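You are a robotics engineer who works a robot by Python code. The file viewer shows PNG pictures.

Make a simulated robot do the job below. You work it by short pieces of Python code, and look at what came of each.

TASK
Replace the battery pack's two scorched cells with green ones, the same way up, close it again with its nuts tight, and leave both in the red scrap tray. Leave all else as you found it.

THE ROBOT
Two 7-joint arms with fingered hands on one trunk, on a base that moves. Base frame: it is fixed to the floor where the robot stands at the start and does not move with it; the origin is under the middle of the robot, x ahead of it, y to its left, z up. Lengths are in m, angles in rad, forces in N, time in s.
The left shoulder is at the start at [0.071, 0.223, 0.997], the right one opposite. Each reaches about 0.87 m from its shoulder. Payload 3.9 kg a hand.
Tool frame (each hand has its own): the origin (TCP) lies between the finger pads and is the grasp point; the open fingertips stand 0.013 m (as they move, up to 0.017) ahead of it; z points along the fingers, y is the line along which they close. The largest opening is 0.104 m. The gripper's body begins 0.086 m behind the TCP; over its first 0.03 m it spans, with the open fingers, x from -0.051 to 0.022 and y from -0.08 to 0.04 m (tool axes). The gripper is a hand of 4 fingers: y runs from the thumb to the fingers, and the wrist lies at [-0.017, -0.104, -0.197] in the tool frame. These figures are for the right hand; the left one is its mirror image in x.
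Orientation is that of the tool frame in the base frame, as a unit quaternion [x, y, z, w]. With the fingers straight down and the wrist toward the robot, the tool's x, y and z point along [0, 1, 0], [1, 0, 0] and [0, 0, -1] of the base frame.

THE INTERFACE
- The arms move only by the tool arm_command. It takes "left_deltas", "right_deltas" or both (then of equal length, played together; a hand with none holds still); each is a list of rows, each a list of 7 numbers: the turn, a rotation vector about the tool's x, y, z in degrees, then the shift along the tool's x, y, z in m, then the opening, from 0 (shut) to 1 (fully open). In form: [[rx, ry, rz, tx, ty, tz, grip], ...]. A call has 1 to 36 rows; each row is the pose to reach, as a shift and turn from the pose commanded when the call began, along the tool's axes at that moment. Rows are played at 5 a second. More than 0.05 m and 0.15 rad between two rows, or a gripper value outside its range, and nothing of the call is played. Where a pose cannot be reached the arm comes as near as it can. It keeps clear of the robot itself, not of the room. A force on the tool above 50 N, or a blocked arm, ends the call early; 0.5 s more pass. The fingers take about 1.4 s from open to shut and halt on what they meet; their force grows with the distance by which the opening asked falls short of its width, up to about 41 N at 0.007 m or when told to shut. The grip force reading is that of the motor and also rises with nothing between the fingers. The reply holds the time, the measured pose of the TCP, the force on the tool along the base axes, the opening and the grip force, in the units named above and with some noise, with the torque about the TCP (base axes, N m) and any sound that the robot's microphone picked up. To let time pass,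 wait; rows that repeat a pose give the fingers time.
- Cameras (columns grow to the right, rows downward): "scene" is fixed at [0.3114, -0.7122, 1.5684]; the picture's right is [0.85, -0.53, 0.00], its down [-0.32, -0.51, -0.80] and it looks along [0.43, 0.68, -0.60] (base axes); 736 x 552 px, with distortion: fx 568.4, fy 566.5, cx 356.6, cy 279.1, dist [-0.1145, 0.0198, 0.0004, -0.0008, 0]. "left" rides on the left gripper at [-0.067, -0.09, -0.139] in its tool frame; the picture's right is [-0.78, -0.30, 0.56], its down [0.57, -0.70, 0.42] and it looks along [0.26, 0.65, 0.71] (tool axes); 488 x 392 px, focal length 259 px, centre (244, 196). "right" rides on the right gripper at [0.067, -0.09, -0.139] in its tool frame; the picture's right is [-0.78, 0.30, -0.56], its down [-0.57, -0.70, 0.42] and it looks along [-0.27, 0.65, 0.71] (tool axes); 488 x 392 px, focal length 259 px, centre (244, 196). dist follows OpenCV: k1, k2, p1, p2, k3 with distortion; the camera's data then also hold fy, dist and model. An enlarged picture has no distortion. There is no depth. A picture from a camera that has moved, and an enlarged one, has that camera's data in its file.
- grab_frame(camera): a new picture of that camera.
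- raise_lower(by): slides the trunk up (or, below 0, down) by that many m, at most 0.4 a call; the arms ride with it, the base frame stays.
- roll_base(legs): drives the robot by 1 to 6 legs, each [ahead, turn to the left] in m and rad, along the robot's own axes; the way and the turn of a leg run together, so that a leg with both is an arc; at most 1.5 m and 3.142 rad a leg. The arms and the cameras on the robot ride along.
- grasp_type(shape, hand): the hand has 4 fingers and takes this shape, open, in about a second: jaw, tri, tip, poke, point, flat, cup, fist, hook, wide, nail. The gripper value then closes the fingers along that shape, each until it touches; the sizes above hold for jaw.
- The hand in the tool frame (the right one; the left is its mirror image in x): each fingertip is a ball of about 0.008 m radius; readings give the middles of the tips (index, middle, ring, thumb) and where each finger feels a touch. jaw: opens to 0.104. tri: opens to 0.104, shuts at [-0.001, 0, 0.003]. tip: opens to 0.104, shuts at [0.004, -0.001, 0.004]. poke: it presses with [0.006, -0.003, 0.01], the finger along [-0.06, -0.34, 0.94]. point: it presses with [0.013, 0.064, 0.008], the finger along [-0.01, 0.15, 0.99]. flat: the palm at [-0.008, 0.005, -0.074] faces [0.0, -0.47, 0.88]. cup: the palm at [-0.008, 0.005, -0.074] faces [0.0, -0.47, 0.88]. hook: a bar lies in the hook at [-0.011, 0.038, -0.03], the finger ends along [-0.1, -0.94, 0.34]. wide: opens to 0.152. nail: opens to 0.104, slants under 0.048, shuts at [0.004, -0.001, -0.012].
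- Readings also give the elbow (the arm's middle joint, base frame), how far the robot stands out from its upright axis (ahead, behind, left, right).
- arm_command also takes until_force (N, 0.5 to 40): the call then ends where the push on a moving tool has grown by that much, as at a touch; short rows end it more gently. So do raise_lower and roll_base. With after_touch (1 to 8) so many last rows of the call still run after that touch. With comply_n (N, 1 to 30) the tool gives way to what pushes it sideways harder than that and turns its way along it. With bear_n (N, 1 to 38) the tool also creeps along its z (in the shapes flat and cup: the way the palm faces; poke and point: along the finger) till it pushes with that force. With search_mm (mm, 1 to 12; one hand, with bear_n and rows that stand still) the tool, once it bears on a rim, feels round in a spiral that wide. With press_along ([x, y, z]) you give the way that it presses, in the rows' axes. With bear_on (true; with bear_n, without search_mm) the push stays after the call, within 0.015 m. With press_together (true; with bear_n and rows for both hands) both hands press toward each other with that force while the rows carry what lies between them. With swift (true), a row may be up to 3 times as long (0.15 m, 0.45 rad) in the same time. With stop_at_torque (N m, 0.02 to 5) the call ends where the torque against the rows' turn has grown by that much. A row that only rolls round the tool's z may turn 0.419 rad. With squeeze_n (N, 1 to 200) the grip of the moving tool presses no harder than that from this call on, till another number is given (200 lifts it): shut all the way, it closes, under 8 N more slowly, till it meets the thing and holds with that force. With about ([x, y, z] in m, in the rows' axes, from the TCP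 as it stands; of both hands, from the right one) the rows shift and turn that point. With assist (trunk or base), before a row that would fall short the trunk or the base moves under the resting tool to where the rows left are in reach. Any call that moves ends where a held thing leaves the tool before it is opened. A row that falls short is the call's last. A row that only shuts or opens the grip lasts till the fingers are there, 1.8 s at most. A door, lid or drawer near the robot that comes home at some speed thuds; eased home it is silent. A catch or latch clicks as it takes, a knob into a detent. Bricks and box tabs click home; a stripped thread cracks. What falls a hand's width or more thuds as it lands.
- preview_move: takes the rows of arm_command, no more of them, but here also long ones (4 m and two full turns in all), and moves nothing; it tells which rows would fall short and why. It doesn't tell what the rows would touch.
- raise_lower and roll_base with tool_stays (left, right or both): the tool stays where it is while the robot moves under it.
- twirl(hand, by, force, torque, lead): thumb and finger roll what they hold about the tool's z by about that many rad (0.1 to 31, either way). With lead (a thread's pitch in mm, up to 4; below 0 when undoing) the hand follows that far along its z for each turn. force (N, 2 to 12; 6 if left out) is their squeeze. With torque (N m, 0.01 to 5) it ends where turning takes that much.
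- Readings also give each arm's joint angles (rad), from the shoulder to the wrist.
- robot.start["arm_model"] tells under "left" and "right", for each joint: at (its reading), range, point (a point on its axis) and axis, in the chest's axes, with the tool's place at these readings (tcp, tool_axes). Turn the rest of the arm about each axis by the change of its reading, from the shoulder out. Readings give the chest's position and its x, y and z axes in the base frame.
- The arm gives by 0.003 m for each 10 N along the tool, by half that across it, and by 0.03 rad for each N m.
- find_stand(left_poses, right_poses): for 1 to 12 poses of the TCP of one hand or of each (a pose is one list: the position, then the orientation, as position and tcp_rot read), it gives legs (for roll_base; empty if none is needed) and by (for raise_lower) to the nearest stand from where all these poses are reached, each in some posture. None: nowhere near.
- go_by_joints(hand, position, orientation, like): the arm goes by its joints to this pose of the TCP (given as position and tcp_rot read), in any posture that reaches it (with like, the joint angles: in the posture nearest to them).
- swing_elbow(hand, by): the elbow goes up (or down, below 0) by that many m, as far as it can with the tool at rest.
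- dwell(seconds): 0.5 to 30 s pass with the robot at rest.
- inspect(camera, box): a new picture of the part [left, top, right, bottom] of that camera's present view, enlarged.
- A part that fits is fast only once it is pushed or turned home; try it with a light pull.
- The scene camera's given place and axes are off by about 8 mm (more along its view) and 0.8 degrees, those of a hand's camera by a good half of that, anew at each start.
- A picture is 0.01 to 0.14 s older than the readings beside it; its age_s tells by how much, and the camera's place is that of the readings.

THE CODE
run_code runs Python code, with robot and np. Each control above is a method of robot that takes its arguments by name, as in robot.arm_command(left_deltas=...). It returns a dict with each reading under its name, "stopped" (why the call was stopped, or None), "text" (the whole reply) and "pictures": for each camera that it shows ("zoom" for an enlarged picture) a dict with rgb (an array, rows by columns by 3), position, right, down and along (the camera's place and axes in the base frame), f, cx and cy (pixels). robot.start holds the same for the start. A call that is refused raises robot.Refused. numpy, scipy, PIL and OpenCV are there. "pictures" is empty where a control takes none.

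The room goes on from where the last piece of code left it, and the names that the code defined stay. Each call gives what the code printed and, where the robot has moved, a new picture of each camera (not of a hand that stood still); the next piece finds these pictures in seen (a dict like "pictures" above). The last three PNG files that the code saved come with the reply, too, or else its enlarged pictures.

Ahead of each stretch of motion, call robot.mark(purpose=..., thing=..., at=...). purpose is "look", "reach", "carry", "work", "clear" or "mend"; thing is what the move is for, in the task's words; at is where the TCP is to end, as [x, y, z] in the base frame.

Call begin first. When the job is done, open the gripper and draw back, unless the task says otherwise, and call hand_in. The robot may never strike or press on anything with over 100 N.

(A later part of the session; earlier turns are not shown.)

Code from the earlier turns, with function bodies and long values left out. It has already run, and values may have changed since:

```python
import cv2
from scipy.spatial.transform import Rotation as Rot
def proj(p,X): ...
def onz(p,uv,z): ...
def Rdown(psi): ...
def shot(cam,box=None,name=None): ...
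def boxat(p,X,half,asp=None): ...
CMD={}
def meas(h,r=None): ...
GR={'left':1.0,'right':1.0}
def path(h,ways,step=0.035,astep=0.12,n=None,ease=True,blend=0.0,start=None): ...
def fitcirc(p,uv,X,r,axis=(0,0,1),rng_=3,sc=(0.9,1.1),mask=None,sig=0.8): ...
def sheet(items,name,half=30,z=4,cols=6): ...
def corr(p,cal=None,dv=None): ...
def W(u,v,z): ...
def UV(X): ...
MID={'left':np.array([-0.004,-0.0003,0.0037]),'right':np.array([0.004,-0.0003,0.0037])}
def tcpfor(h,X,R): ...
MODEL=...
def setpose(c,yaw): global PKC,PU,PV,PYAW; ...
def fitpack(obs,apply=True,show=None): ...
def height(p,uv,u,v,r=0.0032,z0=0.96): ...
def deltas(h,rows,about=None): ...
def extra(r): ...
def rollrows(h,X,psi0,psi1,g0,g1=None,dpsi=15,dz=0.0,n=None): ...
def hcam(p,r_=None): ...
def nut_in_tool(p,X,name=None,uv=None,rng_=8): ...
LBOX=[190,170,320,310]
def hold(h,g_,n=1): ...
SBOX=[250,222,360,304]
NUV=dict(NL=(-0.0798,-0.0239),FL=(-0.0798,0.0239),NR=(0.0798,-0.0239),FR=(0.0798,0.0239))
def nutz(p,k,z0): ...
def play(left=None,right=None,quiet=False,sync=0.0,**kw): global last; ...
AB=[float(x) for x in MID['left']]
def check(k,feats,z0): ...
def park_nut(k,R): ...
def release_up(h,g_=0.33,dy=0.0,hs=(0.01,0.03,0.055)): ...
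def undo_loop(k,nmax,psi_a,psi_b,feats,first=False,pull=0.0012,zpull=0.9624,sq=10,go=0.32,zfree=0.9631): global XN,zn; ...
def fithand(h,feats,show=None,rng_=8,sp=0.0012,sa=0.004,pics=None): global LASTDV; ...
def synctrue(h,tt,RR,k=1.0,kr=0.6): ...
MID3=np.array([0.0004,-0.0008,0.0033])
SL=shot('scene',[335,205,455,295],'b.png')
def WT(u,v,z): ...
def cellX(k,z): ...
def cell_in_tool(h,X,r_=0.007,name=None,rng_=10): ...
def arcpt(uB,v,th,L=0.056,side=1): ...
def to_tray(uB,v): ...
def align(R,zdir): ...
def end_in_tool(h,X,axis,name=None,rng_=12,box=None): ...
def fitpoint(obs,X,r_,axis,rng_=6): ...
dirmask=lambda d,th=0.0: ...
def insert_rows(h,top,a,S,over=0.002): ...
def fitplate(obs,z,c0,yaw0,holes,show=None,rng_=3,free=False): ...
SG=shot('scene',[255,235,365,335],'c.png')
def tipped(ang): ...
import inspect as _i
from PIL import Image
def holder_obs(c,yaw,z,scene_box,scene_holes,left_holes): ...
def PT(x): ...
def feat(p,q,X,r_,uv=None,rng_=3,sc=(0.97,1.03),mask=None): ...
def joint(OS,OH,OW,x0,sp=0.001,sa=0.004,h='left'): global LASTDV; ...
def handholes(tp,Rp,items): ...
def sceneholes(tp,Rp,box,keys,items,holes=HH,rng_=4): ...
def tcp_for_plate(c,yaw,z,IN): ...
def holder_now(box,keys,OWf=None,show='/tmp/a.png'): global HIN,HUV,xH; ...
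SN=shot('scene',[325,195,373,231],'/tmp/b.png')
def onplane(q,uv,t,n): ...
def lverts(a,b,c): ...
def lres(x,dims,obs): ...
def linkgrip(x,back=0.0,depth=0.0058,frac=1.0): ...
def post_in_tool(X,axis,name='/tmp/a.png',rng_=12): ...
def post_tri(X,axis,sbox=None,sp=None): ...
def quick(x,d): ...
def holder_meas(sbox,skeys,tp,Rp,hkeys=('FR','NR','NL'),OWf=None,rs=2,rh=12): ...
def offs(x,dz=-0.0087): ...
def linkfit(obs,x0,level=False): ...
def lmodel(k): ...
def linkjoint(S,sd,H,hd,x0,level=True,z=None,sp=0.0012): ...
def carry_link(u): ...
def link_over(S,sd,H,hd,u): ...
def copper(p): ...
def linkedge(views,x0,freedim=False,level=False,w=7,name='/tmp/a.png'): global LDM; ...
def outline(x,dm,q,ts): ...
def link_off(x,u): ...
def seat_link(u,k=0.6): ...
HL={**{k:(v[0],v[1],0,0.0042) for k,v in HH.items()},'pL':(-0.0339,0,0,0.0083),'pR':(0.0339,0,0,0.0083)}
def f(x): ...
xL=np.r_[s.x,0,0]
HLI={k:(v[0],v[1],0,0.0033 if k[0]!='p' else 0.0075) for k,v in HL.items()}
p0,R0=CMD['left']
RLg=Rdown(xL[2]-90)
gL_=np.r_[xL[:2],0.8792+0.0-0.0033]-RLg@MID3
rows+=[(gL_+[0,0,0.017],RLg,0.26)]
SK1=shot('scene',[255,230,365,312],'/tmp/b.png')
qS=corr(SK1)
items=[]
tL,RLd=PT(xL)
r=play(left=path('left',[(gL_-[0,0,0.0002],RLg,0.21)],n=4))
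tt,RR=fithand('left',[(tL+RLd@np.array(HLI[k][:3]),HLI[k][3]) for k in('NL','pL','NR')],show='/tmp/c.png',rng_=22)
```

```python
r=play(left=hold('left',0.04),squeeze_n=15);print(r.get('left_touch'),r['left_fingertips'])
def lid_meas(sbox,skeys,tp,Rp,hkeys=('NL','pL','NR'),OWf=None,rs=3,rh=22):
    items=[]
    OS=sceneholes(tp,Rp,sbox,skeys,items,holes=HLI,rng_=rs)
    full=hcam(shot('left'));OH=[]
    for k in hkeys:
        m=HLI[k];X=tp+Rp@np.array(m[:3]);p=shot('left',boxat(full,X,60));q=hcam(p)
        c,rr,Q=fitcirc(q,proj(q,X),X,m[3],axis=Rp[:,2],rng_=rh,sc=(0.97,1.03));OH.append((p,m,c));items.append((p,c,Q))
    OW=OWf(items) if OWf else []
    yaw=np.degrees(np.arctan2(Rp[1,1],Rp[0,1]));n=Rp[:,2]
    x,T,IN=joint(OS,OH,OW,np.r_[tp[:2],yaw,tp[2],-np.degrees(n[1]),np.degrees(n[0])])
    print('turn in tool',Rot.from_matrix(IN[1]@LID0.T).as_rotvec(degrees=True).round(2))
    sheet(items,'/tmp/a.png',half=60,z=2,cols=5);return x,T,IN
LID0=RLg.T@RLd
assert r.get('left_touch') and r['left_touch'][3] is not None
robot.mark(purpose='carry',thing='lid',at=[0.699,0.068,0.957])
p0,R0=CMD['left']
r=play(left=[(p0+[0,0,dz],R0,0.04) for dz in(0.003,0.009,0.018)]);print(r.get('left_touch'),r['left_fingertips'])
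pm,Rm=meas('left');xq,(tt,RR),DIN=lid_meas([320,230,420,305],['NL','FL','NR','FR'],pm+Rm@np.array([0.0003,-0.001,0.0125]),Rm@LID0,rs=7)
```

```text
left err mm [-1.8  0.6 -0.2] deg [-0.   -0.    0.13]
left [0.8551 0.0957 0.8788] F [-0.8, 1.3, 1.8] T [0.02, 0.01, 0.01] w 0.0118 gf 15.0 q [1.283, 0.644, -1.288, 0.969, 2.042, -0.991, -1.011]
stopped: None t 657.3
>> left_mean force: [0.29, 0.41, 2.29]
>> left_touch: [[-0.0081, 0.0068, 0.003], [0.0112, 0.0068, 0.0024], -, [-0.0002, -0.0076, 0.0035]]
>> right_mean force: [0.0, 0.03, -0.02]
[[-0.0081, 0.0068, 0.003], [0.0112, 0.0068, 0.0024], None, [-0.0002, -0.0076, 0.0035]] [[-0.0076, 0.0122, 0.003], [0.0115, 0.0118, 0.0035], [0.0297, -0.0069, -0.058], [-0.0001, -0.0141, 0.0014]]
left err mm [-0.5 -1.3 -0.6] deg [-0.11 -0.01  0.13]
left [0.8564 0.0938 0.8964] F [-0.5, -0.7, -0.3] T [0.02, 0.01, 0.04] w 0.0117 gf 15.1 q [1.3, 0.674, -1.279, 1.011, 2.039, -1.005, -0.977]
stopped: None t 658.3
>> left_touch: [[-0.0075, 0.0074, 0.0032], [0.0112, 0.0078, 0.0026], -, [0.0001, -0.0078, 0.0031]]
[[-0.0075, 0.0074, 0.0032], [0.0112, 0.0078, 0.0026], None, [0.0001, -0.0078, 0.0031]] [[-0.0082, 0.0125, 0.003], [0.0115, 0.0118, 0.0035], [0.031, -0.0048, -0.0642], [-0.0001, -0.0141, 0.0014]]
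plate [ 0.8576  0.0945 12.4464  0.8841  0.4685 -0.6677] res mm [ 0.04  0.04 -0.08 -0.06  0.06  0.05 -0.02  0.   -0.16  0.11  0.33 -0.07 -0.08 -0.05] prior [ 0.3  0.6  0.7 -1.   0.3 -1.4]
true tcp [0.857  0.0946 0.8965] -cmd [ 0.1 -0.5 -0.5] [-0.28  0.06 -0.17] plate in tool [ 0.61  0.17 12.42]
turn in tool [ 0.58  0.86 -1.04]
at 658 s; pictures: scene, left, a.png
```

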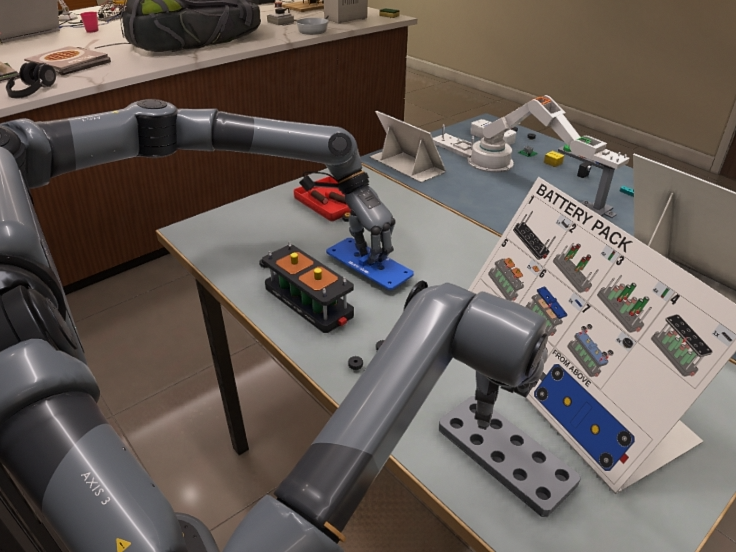

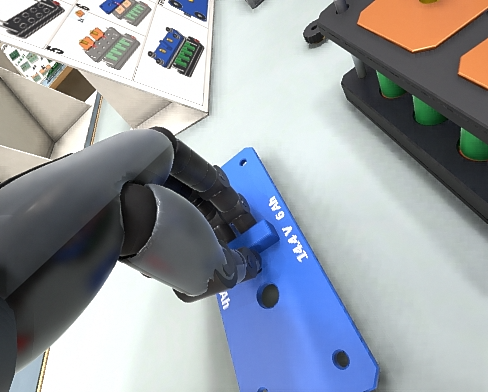

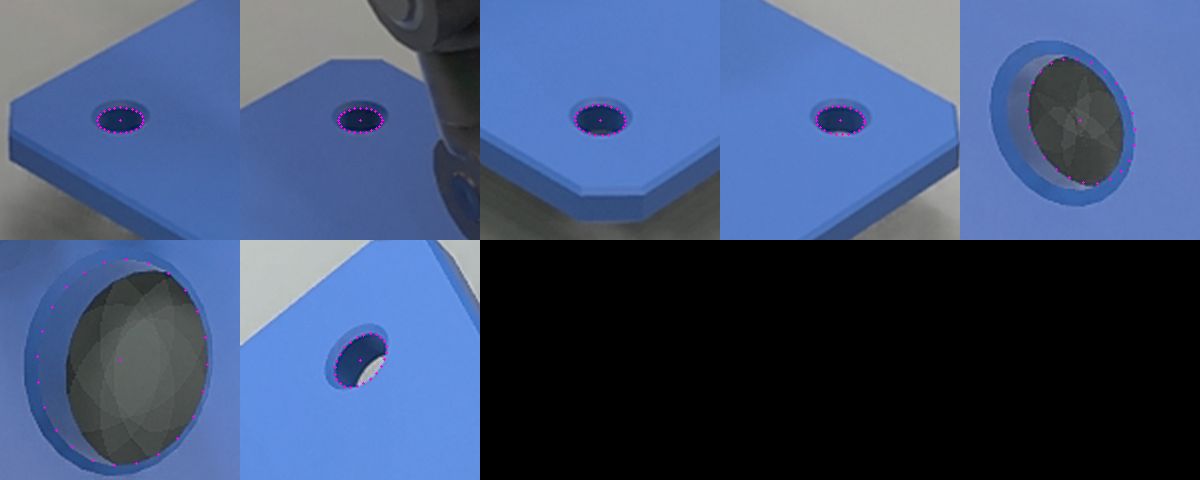

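```python
pT,RT=tcp_for_plate(PKC,PYAW,0.9665,DIN);print(pT)
robot.mark(purpose='carry',thing='lid',at=[float(v) for v in pT-[0,0,0.022]])
p0,R0=CMD['left']
rows=path('left',[((0.85,0.0935,0.945),RT,None),((0.81,0.087,0.988),RT,None),((0.725,0.073,0.989),RT,None),(pT+[0.002,0,0.003],RT,None)],step=0.028,blend=0.7)
rows+=[(pT,RT,0.04)]
print(np.array([x[0] for x in rows]))
r=play(left=rows)
if r['stopped']:CMD['left']=meas('left')
print(r.get('left_touch'),r['left_fingertips'])
s=shot('scene',[250,220,365,306],'/tmp/c.png');p=shot('left',[200,270,420,392],'/tmp/a.png');p=shot('left',[190,120,330,232],'/tmp/b.png')
```

```text
[0.6987 0.0685 0.9789]
[[0.8546 0.0946 0.9132]
 [0.8488 0.0934 0.9392]
 [0.8349 0.091  0.9613]
 [0.8158 0.0879 0.9797]
 [0.7924 0.0841 0.988 ]
 [0.7656 0.0797 0.9885]
 [0.7387 0.0752 0.9886]
 [0.7123 0.0707 0.9853]
 [0.7007 0.0685 0.9819]
 [0.6987 0.0685 0.9789]]
left err mm [-2.   1.5 -3.4] deg [-0.01 -0.24  0.21]
left [0.6967 0.07   0.9755] F [1.5, 0.4, -0.9] T [-0.01, -0.01, 0.0] w 0.0117 gf 15.5 q [1.41, 1.196, -1.396, 1.977, 1.946, -0.791, -0.485]
stopped: None t 660.7
>> left_touch: [[-0.0085, 0.0061, 0.0035], [0.0117, 0.0071, 0.0026], -, [0.0003, -0.0083, 0.0024]]
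[[-0.0085, 0.0061, 0.0035], [0.0117, 0.0071, 0.0026], None, [0.0003, -0.0083, 0.0024]] [[-0.0082, 0.0125, 0.003], [0.0115, 0.0118, 0.0035], [0.031, -0.0048, -0.0642], [-0.0001, -0.0141, 0.0014]]
at 661 s; pictures: scene, left, c.png, a.png, b.png
```

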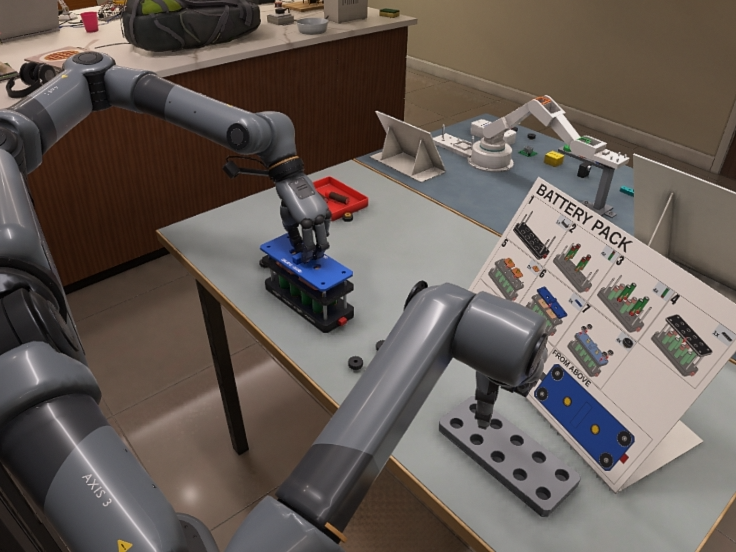

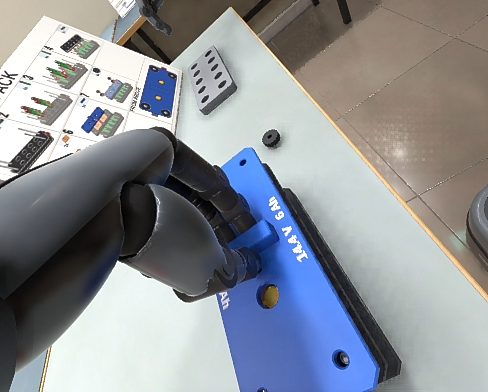

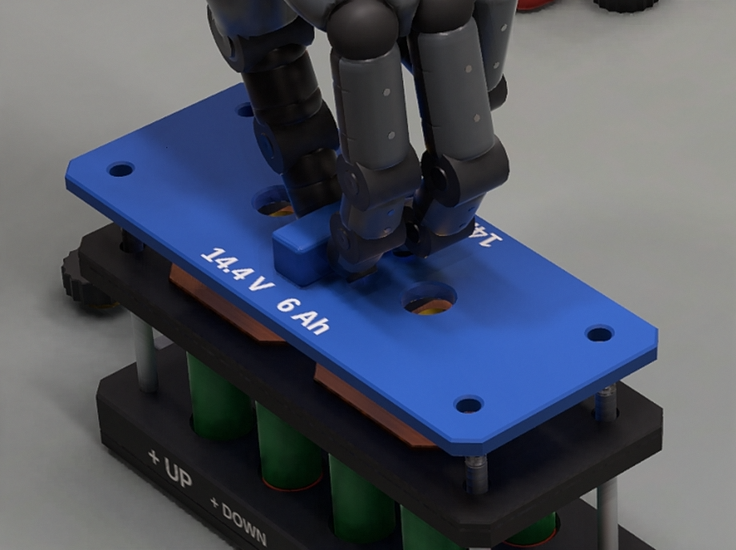

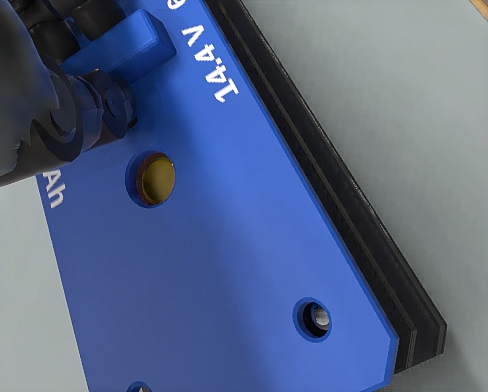

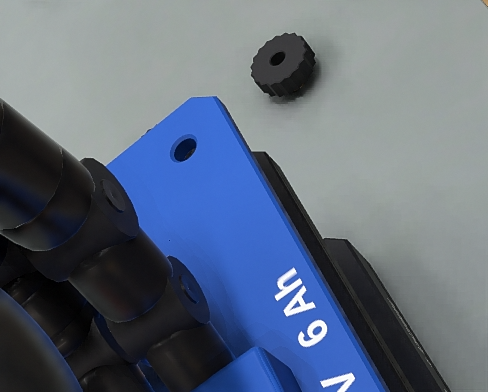

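```python
HLO={k:(v[0],v[1],0.0008,v[3]+0.0008) for k,v in HLI.items()}
def lid_meas2(skeys,stud=True,sbox=[250,220,365,306],rs=6):
    pm,Rm=meas('left');tp=pm+Rm@DIN[0];Rp=Rm@DIN[1];items=[]
    OS=sceneholes(tp,Rp,sbox,skeys,items,holes=HLI,rng_=rs)
    full=hcam(shot('left'));OH=[];OW=[]
    for k in ('NL','pL','NR'):
        m=HLO[k];X=tp+Rp@np.array(m[:3]);p=shot('left',boxat(full,X,60));q=hcam(p)
        c,rr,Q=fitcirc(q,proj(q,X),X,m[3],axis=Rp[:,2],rng_=6,sc=(0.98,1.02));OH.append((p,m,c));items.append((p,c,Q))
        if k=='NL' and stud:
            X=W(*MODEL['sNL'][:3]);c,rr,Q=fitcirc(q,proj(q,X),X,MODEL['sNL'][3],rng_=14,sc=(0.98,1.02));OW.append((p,X,c));items.append((p,c,Q))
    yaw=np.degrees(np.arctan2(Rp[1,1],Rp[0,1]));n=Rp[:,2]
    x,T,IN=joint(OS,OH,OW,np.r_[tp[:2],yaw,tp[2],-np.degrees(n[1]),np.degrees(n[0])])
    print('turn in tool',Rot.from_matrix(IN[1]@LID0.T).as_rotvec(degrees=True).round(2))
    sheet(items,'/tmp/a.png',half=60,z=2,cols=4);offs(x,-0.005);return x,T,IN
xq,(tt,RR),DIN2=lid_meas2(['NL','NR','FR','pR'])
```

```text
plate [ 0.6981  0.0689 10.5312  0.9642 -0.0806 -0.1658] res mm [-0.27  0.09  0.1   0.07 -0.08 -0.05 -0.03  0.01 -0.91  0.26  0.26 -0.31 -0.1   0.02  0.23 -0.04] prior [ 0.  -0.2  0.7 -0.4  0.8 -0.3]
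true tcp [0.6971 0.0692 0.9768] -cmd [-1.6  0.7 -2.2] [-0.05 -0.06  0.11] plate in tool [ 1.05  0.35 12.56]
turn in tool [ 0.53  0.96 -0.99]
NL u,v off mm [-0.72 -1.1 ] z 0.9590
FL u,v off mm [-0.77 -1.1 ] z 0.9591
NR u,v off mm [-0.72 -0.93] z 0.9593
FR u,v off mm [-0.77 -0.93] z 0.9594
at 661 s; pictures: a.png
```

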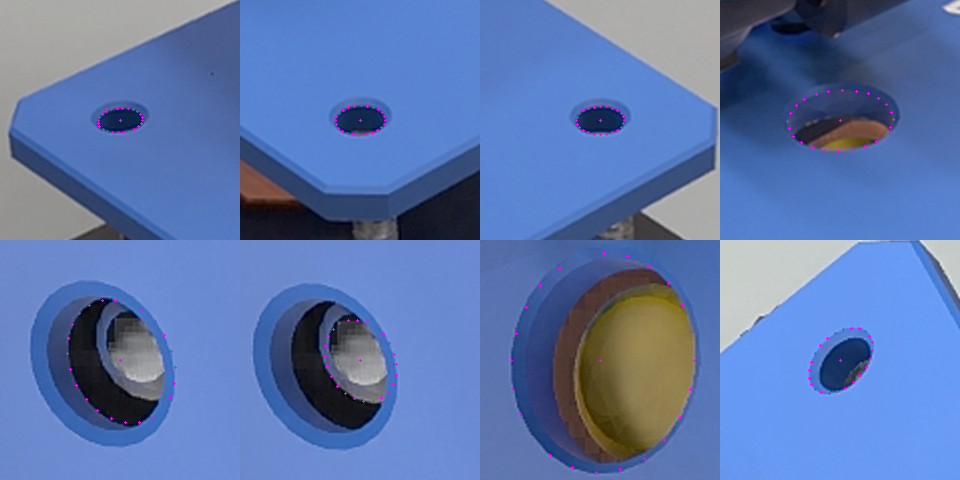

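```python
pm,Rm=meas('left');tp=pm+Rm@DIN2[0];Rp=Rm@DIN2[1]
PN=shot('left',[315,338,367,380],'/tmp/b.png');q=hcam(PN)
print(proj(q,tp+Rp@np.array(HLO['NL'][:3])),proj(q,W(*MODEL['sNL'][:3])),MODEL['sNL'])
```

```text
[263.3184 210.2268] [279.6951 187.7375] (-0.0798, -0.0239, 0.9524, 0.0022)
at 661 s; pictures: b.png
```

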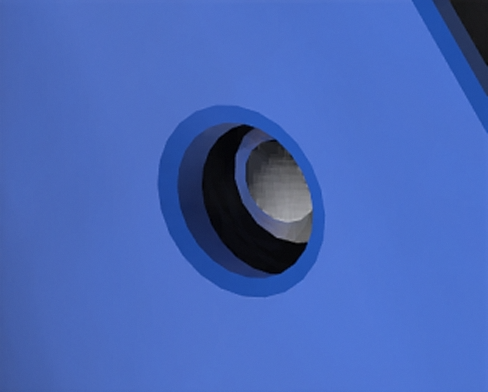

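```python
items=[]
OS=sceneholes(tp,Rp,[250,220,365,306],['NL','NR','FR'],items,holes=HLI,rng_=3)
m=HLO['NL'];c,rr,Q=fitcirc(q,(241.5,201),tp+Rp@np.array(m[:3]),m[3],rng_=0.5,sc=(0.99,1.01));print(c,rr);OH=[(PN,m,np.array([241.5,201.]))];items.append((PN,c,Q))
X=W(*MODEL['sNL'][:3]);c,rr,Q=fitcirc(q,(281,180),X,0.002,rng_=2,sc=(0.95,1.05),mask=lambda e:(e[:,0]<0.3)|(e[:,1]>0.5));print(c,rr);OW=[(PN,X,c)];items.append((PN,c,Q))
full=hcam(shot('left'))
for k in ('pL','NR'):
    m=HLO[k];X=tp+Rp@np.array(m[:3]);p=shot('left',boxat(full,X,60));q2=hcam(p)
    c,rr,Q=fitcirc(q2,proj(q2,X),X,m[3],axis=Rp[:,2],rng_=5,sc=(0.98,1.02));OH.append((p,m,c));items.append((p,c,Q))
xq,(tt,RR),DIN2=joint(OS,OH,OW,xq);offs(xq,-0.005);print(Rot.from_matrix(DIN2[1]@LID0.T).as_rotvec(degrees=True).round(2))
sheet(items,'/tmp/a.png',half=100,z=1,cols=7)
```

```text
[239.3287 199.0678] 0.004216771337227306
[280.3972 180.3308] 0.0019414409609861637
plate [ 0.6984  0.0693 10.444   0.9638 -0.1357 -0.0449] res mm [-0.05  0.04  0.07 -0.01 -0.1   0.01 -0.03 -0.   -0.05  0.02  0.   -0.01  0.07 -0.01] prior [0.1 0.4 0.7 0.  0.1 0.1]
true tcp [0.6972 0.0698 0.9768] -cmd [-1.5  1.3 -2.1] [ 0.06 -0.22  0.21] plate in tool [ 1.25  0.55 13.01]
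NL u,v off mm [-1.14 -0.57] z 0.9586
FL u,v off mm [-1.12 -0.57] z 0.9586
NR u,v off mm [-1.14 -0.64] z 0.9590
FR u,v off mm [-1.12 -0.64] z 0.9590
[ 0.42  0.66 -0.8 ]
at 661 s; pictures: a.png
```

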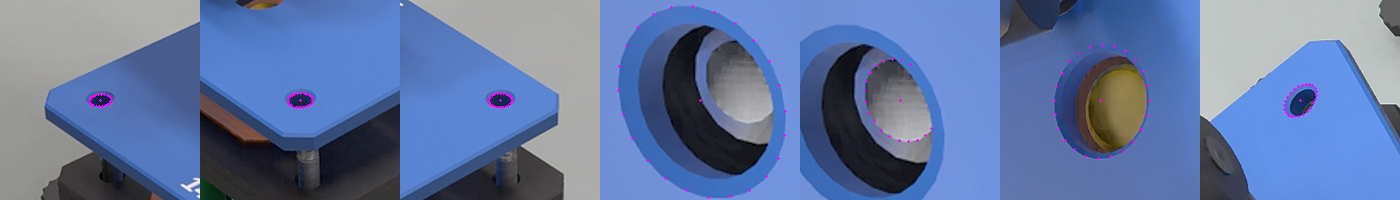

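```python
DIN=DIN2
pS,RS_=tcp_for_plate(PKC,PYAW,0.9443,DIN);synctrue('left',tt,RR,0.45,0.5)
rows=[(pS+[0,0,dz],RS_,0.04) for dz in (0.0185,0.016,0.0135,0.011,0.008,0.005,0.002,-0.001)]
r=play(left=rows,until_force=5);print(r.get('left_touch'),pS)
s=shot('scene',[250,225,365,311],'/tmp/c.png');p=shot('left',[200,270,420,392],'/tmp/a.png')
```

```text
left err mm [ 0.7 -1.2  0.4] deg [-0.08 -0.16 -0.03]
left [0.6987 0.0676 0.9567] F [-0.7, 0.8, 2.0] T [0.08, 0.06, 0.03] w 0.0117 gf 15.1 q [1.379, 1.171, -1.41, 1.96, 1.915, -0.763, -0.494]
stopped: None t 662.6
>> left_touch: [[-0.0079, 0.0067, 0.0028], [0.0107, 0.0066, 0.0029], -, [-0.0003, -0.0075, 0.004]]
[[-0.0079, 0.0067, 0.0028], [0.0107, 0.0066, 0.0029], None, [-0.0003, -0.0075, 0.004]] [0.698  0.0688 0.9573]
at 663 s; pictures: scene, left, c.png, a.png
```

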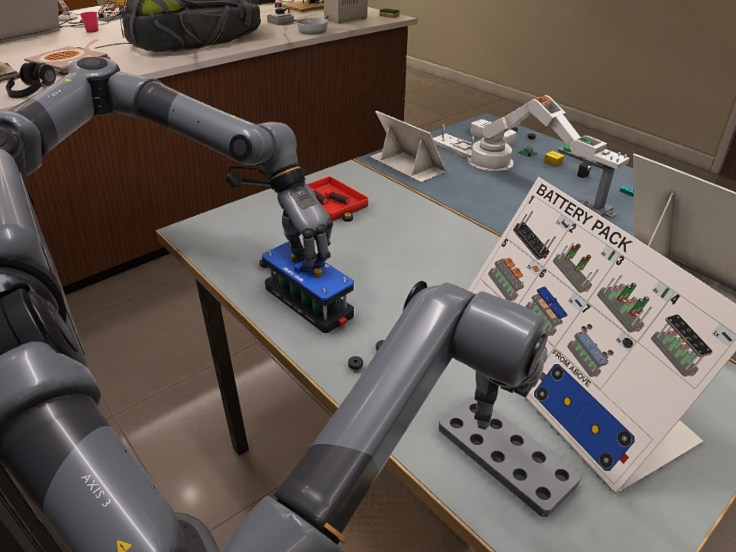

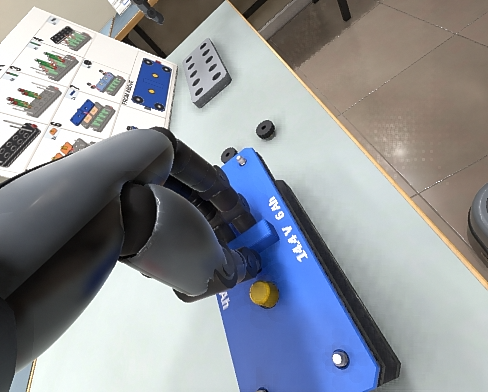

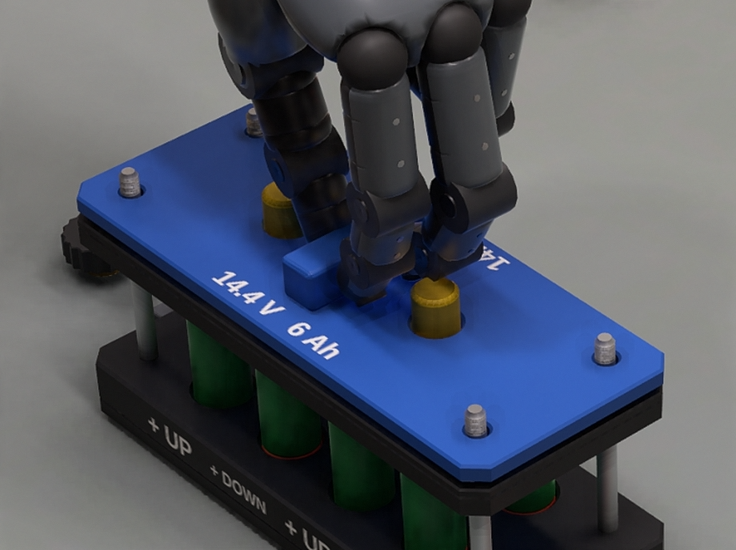

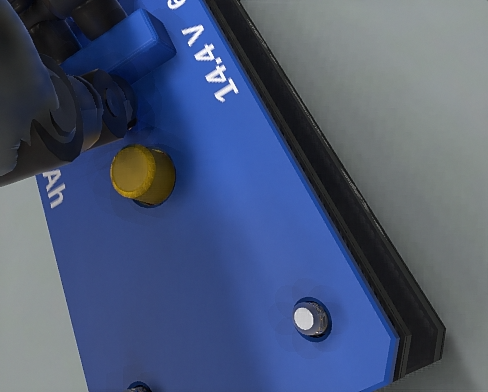

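```python
robot.mark(purpose='clear',thing='lid',at=[0.695,0.11,1.0])
p0,R0=CMD['left']
rows=[(p0,R0,0.18),(p0+[0,0,0.008],R0,0.18),(p0+[0,0,0.022],R0,0.18)]
GR['left']=0.18
rows+=path('left',[(np.array([0.694,0.13,1.0]),Rdown(-62),0.3)],start=rows[-1][:2])
r=play(left=rows)
r=robot.grasp_type(shape='tip',hand='left');last=r;GR['left']=1.0;print(r['left_position'],r['left_gripper_width'],r['time_s'])
s=shot('scene',[245,205,365,295]);N1=onz(corr(s),(129,342),0.8745);print('nut1',N1)
N2=onz(corr(SN),(352,293),0.8745);print('nut2',N2)
SLID=shot('scene',SBOX,'/tmp/a.png')
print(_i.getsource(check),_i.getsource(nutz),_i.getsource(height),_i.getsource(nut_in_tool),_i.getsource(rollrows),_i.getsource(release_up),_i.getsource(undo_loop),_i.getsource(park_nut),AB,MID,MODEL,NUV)
```

```text
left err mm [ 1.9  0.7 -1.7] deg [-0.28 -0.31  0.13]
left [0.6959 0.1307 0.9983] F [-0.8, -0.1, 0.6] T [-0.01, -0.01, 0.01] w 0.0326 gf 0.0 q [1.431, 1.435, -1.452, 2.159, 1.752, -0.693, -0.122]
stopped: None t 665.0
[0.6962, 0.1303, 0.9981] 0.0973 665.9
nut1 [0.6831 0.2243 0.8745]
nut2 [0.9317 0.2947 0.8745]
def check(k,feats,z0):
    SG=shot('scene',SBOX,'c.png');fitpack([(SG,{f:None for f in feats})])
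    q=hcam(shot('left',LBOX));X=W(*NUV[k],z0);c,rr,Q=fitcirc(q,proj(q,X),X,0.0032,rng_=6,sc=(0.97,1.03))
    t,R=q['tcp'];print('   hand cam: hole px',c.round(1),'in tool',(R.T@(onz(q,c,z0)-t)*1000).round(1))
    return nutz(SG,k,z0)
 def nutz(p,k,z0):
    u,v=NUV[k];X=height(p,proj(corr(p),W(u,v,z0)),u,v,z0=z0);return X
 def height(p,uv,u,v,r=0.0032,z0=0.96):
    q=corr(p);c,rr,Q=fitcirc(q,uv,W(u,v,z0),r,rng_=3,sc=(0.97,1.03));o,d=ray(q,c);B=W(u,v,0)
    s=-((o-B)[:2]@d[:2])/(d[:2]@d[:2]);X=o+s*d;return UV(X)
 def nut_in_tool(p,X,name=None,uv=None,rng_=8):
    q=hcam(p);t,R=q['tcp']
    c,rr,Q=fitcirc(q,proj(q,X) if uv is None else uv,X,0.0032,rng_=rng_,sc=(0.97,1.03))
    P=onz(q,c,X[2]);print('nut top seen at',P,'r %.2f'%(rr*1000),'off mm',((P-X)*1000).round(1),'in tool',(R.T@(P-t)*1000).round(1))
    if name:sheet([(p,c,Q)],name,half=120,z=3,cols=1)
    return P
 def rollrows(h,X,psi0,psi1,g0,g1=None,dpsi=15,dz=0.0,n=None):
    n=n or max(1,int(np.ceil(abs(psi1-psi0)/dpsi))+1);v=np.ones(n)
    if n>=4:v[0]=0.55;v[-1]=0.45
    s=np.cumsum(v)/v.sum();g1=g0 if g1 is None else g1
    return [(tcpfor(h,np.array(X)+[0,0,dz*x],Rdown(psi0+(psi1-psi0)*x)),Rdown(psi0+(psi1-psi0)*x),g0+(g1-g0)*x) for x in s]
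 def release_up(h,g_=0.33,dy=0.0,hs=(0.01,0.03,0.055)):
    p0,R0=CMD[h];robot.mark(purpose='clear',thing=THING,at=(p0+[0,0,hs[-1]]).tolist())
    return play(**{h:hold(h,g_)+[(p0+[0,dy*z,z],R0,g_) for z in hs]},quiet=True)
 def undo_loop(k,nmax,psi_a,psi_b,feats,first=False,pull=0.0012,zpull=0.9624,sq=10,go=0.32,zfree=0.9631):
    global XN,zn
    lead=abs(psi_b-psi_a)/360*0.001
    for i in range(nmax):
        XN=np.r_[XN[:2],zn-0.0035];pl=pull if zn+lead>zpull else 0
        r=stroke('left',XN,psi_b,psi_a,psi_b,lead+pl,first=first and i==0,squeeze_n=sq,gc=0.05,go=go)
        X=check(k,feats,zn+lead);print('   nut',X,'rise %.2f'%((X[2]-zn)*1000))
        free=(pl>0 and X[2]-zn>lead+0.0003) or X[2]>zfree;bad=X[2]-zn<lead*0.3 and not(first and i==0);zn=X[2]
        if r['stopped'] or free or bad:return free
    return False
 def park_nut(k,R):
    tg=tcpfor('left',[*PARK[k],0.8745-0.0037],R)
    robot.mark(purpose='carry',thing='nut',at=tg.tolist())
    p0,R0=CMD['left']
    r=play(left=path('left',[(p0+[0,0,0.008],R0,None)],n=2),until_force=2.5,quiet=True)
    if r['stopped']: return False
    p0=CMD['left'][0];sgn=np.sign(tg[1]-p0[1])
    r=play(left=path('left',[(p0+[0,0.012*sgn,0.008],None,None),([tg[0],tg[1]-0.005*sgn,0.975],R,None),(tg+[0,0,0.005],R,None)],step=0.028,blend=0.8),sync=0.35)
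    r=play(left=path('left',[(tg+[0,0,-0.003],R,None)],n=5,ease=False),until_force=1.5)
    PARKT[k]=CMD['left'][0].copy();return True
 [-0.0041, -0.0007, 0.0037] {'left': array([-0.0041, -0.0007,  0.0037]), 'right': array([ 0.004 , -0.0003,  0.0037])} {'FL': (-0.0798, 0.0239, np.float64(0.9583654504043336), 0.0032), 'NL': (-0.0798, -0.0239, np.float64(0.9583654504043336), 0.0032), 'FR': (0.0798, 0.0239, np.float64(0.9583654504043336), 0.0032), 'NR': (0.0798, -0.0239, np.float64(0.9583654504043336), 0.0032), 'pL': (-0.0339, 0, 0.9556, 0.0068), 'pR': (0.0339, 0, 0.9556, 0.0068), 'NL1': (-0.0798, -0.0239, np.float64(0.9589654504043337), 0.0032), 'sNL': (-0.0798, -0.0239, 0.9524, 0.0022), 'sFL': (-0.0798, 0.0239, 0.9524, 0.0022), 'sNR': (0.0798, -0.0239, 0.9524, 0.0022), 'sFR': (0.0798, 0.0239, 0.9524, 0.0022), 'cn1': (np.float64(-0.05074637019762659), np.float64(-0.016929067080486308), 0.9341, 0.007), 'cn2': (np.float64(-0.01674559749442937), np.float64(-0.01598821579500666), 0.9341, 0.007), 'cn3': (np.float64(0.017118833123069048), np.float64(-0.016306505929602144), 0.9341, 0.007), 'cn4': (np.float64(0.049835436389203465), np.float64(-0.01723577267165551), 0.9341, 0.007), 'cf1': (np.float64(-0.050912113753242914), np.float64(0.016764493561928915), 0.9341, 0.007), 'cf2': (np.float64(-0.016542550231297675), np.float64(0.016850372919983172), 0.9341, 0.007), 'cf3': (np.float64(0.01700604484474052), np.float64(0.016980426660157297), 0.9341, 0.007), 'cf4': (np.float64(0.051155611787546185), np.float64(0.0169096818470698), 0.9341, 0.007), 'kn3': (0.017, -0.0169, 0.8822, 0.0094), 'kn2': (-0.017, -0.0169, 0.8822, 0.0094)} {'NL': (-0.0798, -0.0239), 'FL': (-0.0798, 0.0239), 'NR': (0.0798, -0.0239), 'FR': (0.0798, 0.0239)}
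at 666 s; pictures: scene, left, a.png
```

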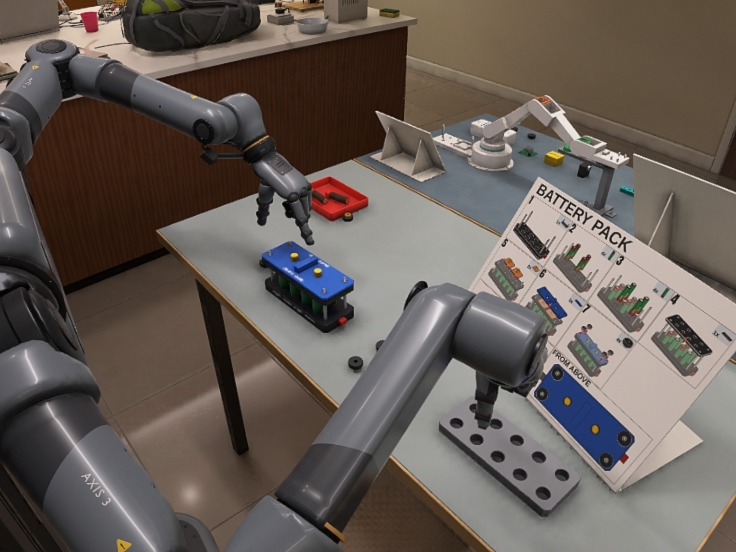

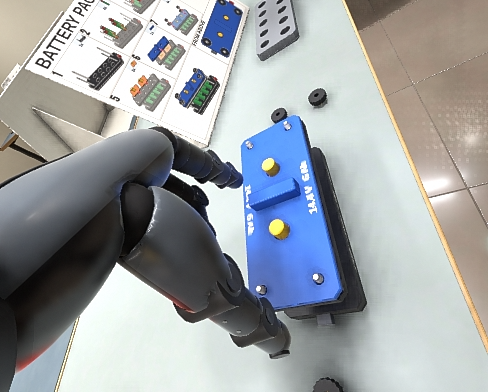

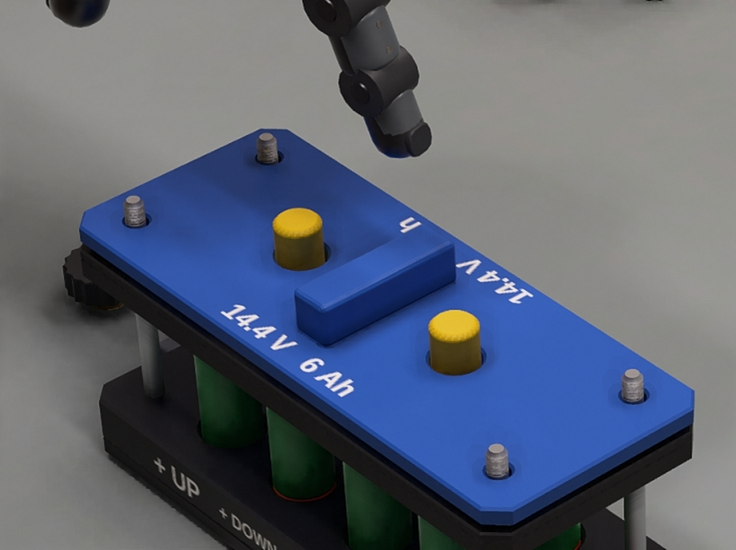

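```python
print(SL['f'],SL['along'],SLID['f'],SLID['along'],SG['f'],SG['along'])
ref=SG if np.allclose(SG['along'],SLID['along'],atol=1e-4) else SL
a=ref['rgb'].astype(float).mean(2);b=SLID['rgb'].astype(float).mean(2)
im=np.stack([a,b,b],-1);im=(255*(im/im.max())**0.7).astype(np.uint8)
Image.fromarray(im).resize((1472,1104),Image.BICUBIC).save('/tmp/a.png')
fitpack([(SLID,{k:None for k in('sNL','sFL','sNR','sFR')})],apply=True)
```

```text
3447.9 [ 0.4285  0.6778 -0.5975] 3782.9 [ 0.4285  0.6778 -0.5975] 3105.0 [ 0.4285  0.6778 -0.5975]
pack [ 0.6993  0.0684 10.4505] moved mm [0.1 0.1] deg -0.02 res [ 0.  -0.  -0.  -0.   0.1  0.  -0.1  0.1]
at 666 s; pictures: a.png
```

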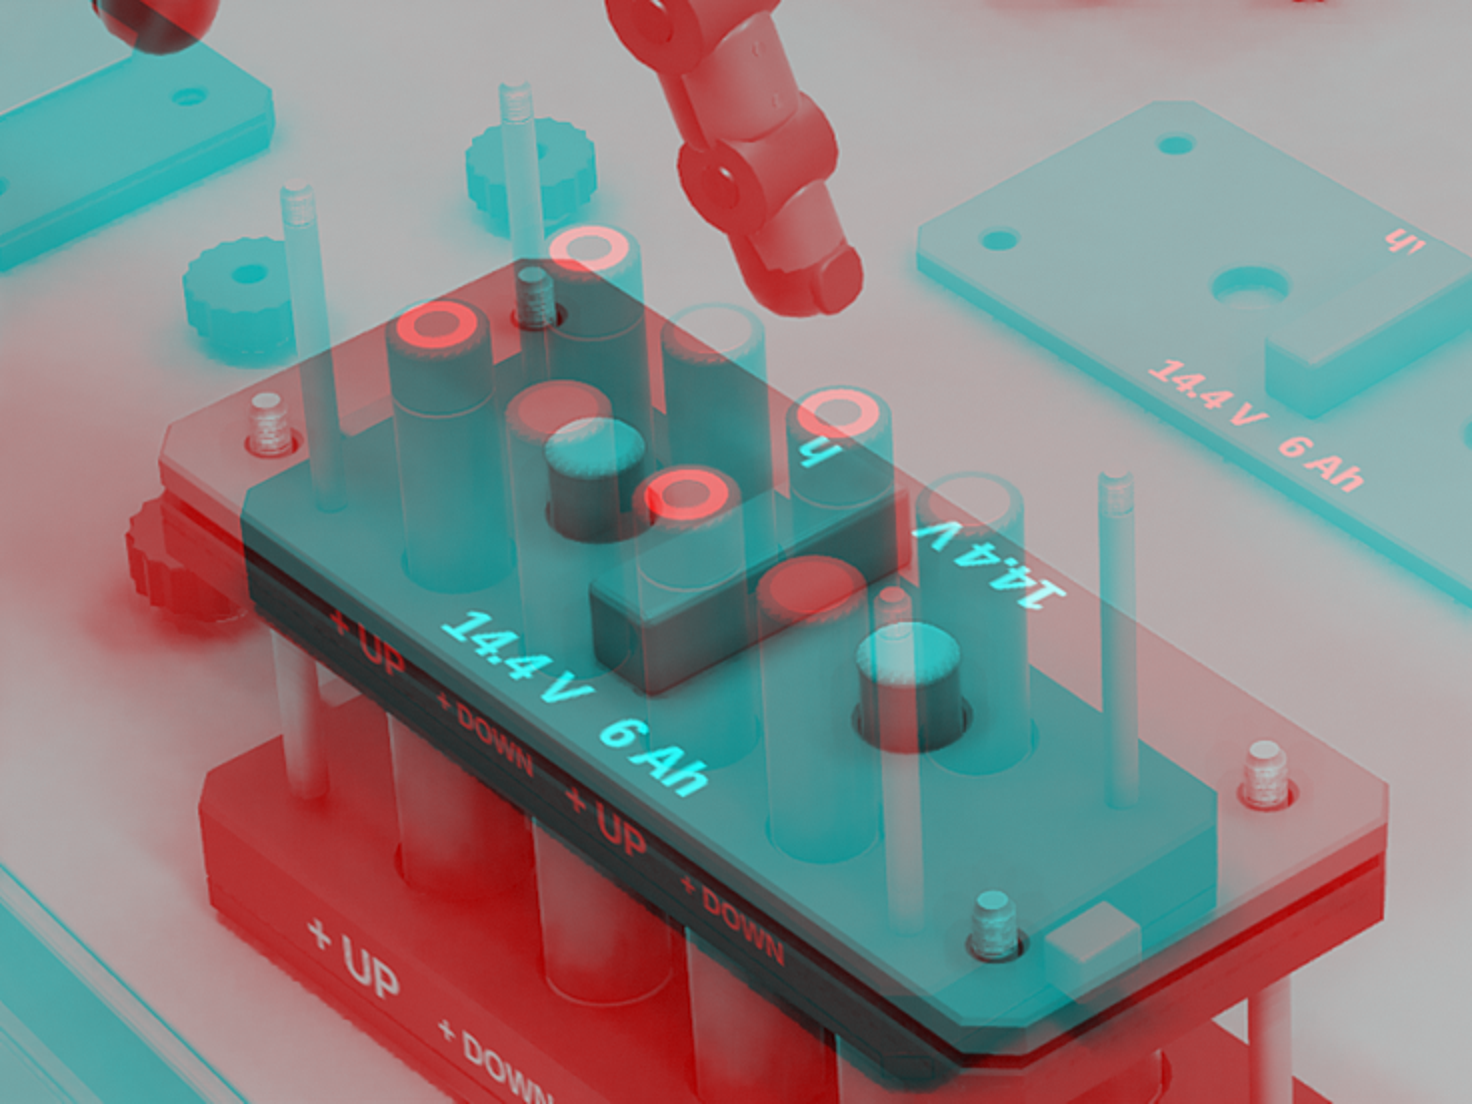

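```python
def warp_to(ref,dst):
    k=dst['f']/ref['f'];M=np.array([[k,0,dst['cx']-k*ref['cx']],[0,k,dst['cy']-k*ref['cy']]])
    return cv2.warpAffine(ref['rgb'],M,(736,552),flags=cv2.INTER_CUBIC)
c=[k for k,v in globals().items() if isinstance(v,dict) and v.get('cam')=='scene' and 'rgb' in v];print(c)
Image.fromarray(np.vstack([np.hstack([cv2.resize(warp_to(globals()[k],SLID),(368,276)) for k in c[i:i+4]]) for i in (0,4,8)])).save('/tmp/a.png')
```

```text
['z3', 'zt', 'S0', 'zk', 'zp', 's', 'SC', 'SCf', 'SDf', 'SE', 'SE2', 'SF', 'SG', 'SN', 'SL', 'SH0', 'SLid', 'SP', 'SHol', 'ST', 'SK', 'SPK', 'SLD', 'SH1', 'qS', 'SH2', 'SI', 'SHol2', 'E1', 'sh', 'qA', 'qB', 'SH', 'SA', 'SB', 'SK1', 'SK2', 'SK3', 'SLD2', 'SLID', 'ref']
at 666 s; pictures: a.png
```

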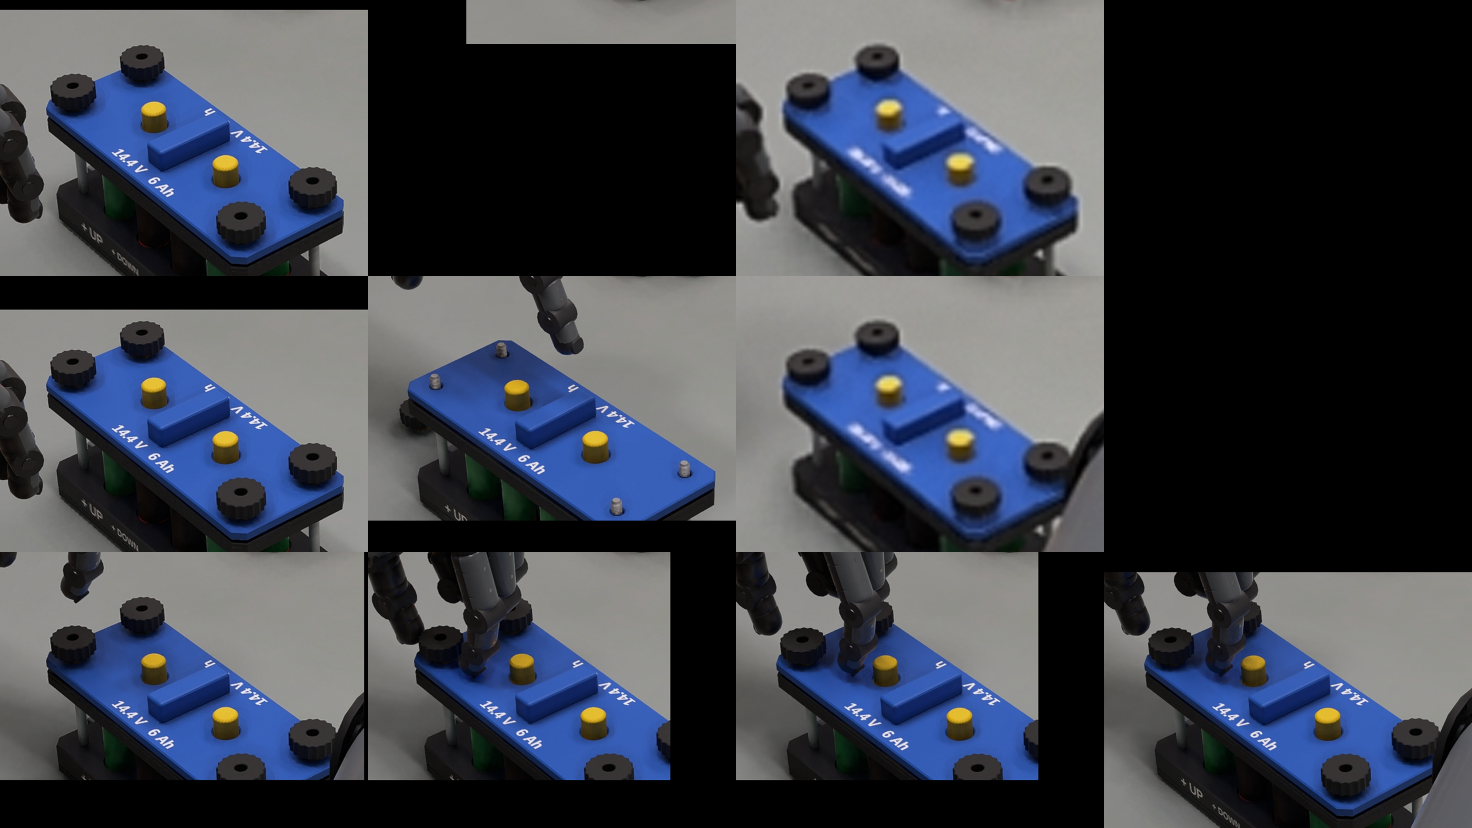

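```python
THING='nut'
def goto_nut(N,psi,via=None,up=0.02,g_=0.36):
    R=Rdown(psi);g0=tcpfor('left',[N[0],N[1],N[2]-0.0035],R)
    robot.mark(purpose='reach',thing='nut',at=[float(v) for v in g0])
    ways=(via or [])+[(g0+[0,0,up+0.03],R,g_),(g0+[0,0,up+0.004],R,g_)]
    rows=path('left',ways,astep=0.135,blend=0.6)+[(g0+[0,0,up],R,g_)]
    r=play(left=rows);return g0
g0=goto_nut(N1,28,via=[(np.array([0.69,0.215,0.99]),Rdown(-15),0.5)])
P=nut_in_tool(shot('left',LBOX),N1,'/tmp/a.png',rng_=14);print(LBOX)
```

```text
left err mm [-0.   0.1 -2.4] deg [-0.31 -0.08 -0.16]
left [0.6818 0.2284 0.8923] F [0.6, -0.5, 0.1] T [-0.02, -0.01, 0.04] w 0.0377 gf 0.0 q [1.168, 1.379, -1.639, 2.302, 0.572, -1.286, 1.979]
stopped: None t 669.8
nut top seen at [0.6824 0.2244 0.8745] r 3.38 off mm [-0.8  0.1  0. ] in tool [-3.4 -1.5 17.5]
[190, 170, 320, 310]
at 670 s; pictures: scene, left, a.png
```

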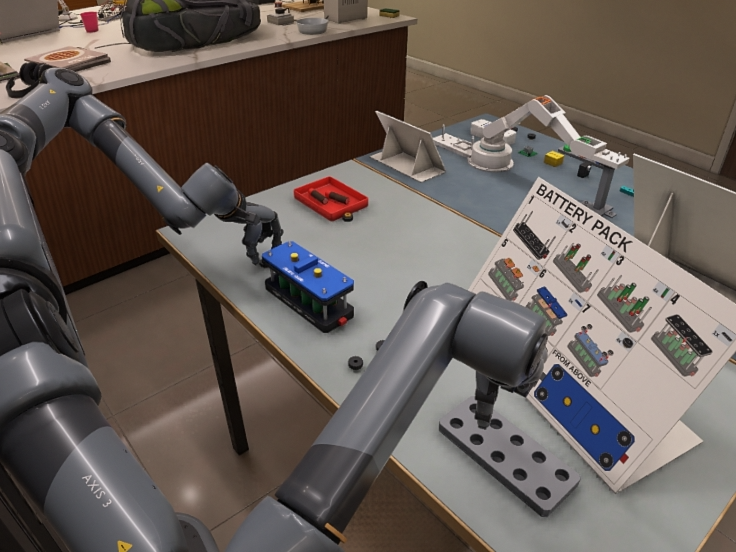

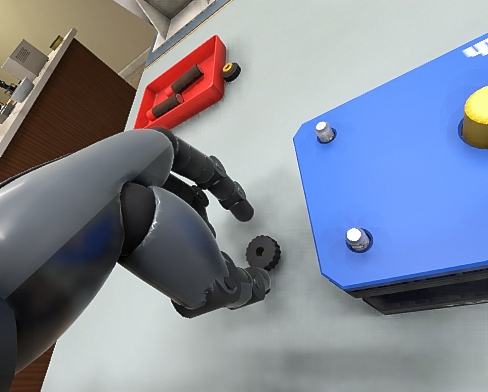

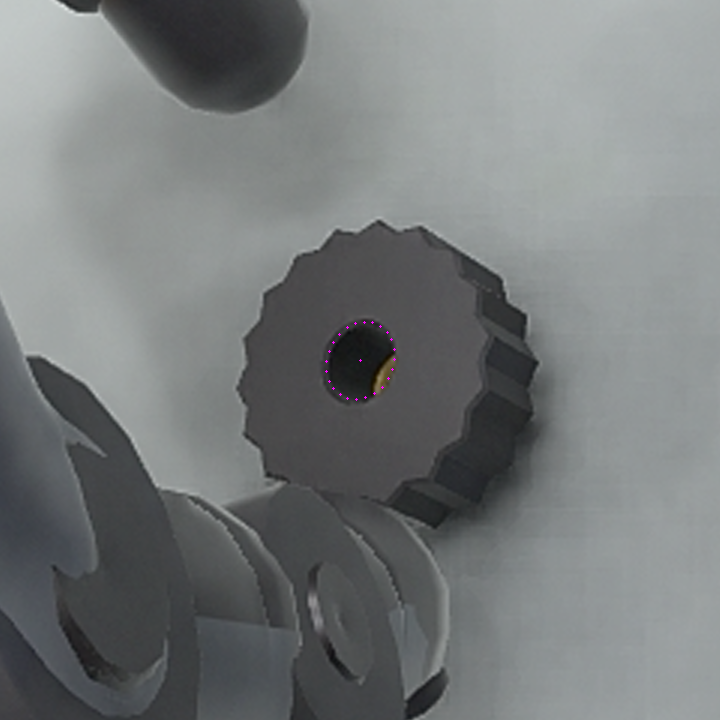

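```python
N1=np.array([0.6826,0.2244,0.8745])
def grab_nut(N,k=0.4,go=0.33,sq=10):
    p0,R0=CMD['left'];pm,_=meas('left');CMD['left']=(p0+k*(pm-p0),R0)
    g0=tcpfor('left',[N[0],N[1],N[2]-0.0035],R0)
    r=play(left=path('left',[(g0,R0,go)],n=4))
    p=shot('left',LBOX);P=nut_in_tool(p,N,rng_=14);t,R=hcam(p)['tcp']
    e=R.T@(P-t)-np.array([MID['left'][0],MID['left'][1],0.0002]);print('e',(e*1000).round(1),r.get('left_touch'))
    if np.abs(e).max()>0.0035:return None
    p0,R0=CMD['left'];p1=p0+R0@(0.6*e)
    rows=([(p1,R0,go-0.03)] if np.linalg.norm(e)>0.001 else [])+[(p1 if np.linalg.norm(e)>0.001 else p0,R0,0.05)]
    r=play(left=rows,squeeze_n=sq);print(r.get('left_touch'),r['left_fingertips'])
    p=shot('left',LBOX);P=nut_in_tool(p,N,'/tmp/a.png',rng_=14);return r
r=grab_nut(N1)
```

```text
left err mm [ 0.5 -0.7  0.5] deg [-0.31 -0.08 -0.16]
left [0.6818 0.2276 0.8752] F [-0.1, 0.0, 0.5] T [0.0, -0.01, -0.01] w 0.0349 gf 0.0 q [1.136, 1.349, -1.651, 2.269, 0.529, -1.272, 1.997]
stopped: None t 671.1
nut top seen at [0.6819 0.2247 0.8745] r 3.35 off mm [-0.7  0.3  0. ] in tool [-3.1 -1.2  0.2]
e [ 1.  -0.5 -0. ] None
left err mm [ 0.8 -0.  -1.9] deg [-0.31 -0.08 -0.16]
left [0.6815 0.2287 0.8728] F [0.0, -0.3, -0.9] T [-0.01, 0.02, -0.03] w 0.0216 gf 9.9 q [1.133, 1.349, -1.653, 2.269, 0.524, -1.271, 1.998]
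stopped: None t 672.6
>> left_touch: [[-0.0083, 0.0104, 0.0038], -, -, [0.0011, -0.0127, 0.0022]]
[[-0.0083, 0.0104, 0.0038], None, None, [0.0011, -0.0127, 0.0022]] [[-0.0073, 0.0144, 0.0033], [0.011, -0.0028, -0.0526], [0.0299, -0.0067, -0.0587], [0.002, -0.0203, 0.0019]]
nut top seen at [0.6815 0.2252 0.8745] r 3.37 off mm [-1.1  0.8  0. ] in tool [-2.7 -1.3 -2. ]
at 673 s; pictures: scene, left, a.png
```

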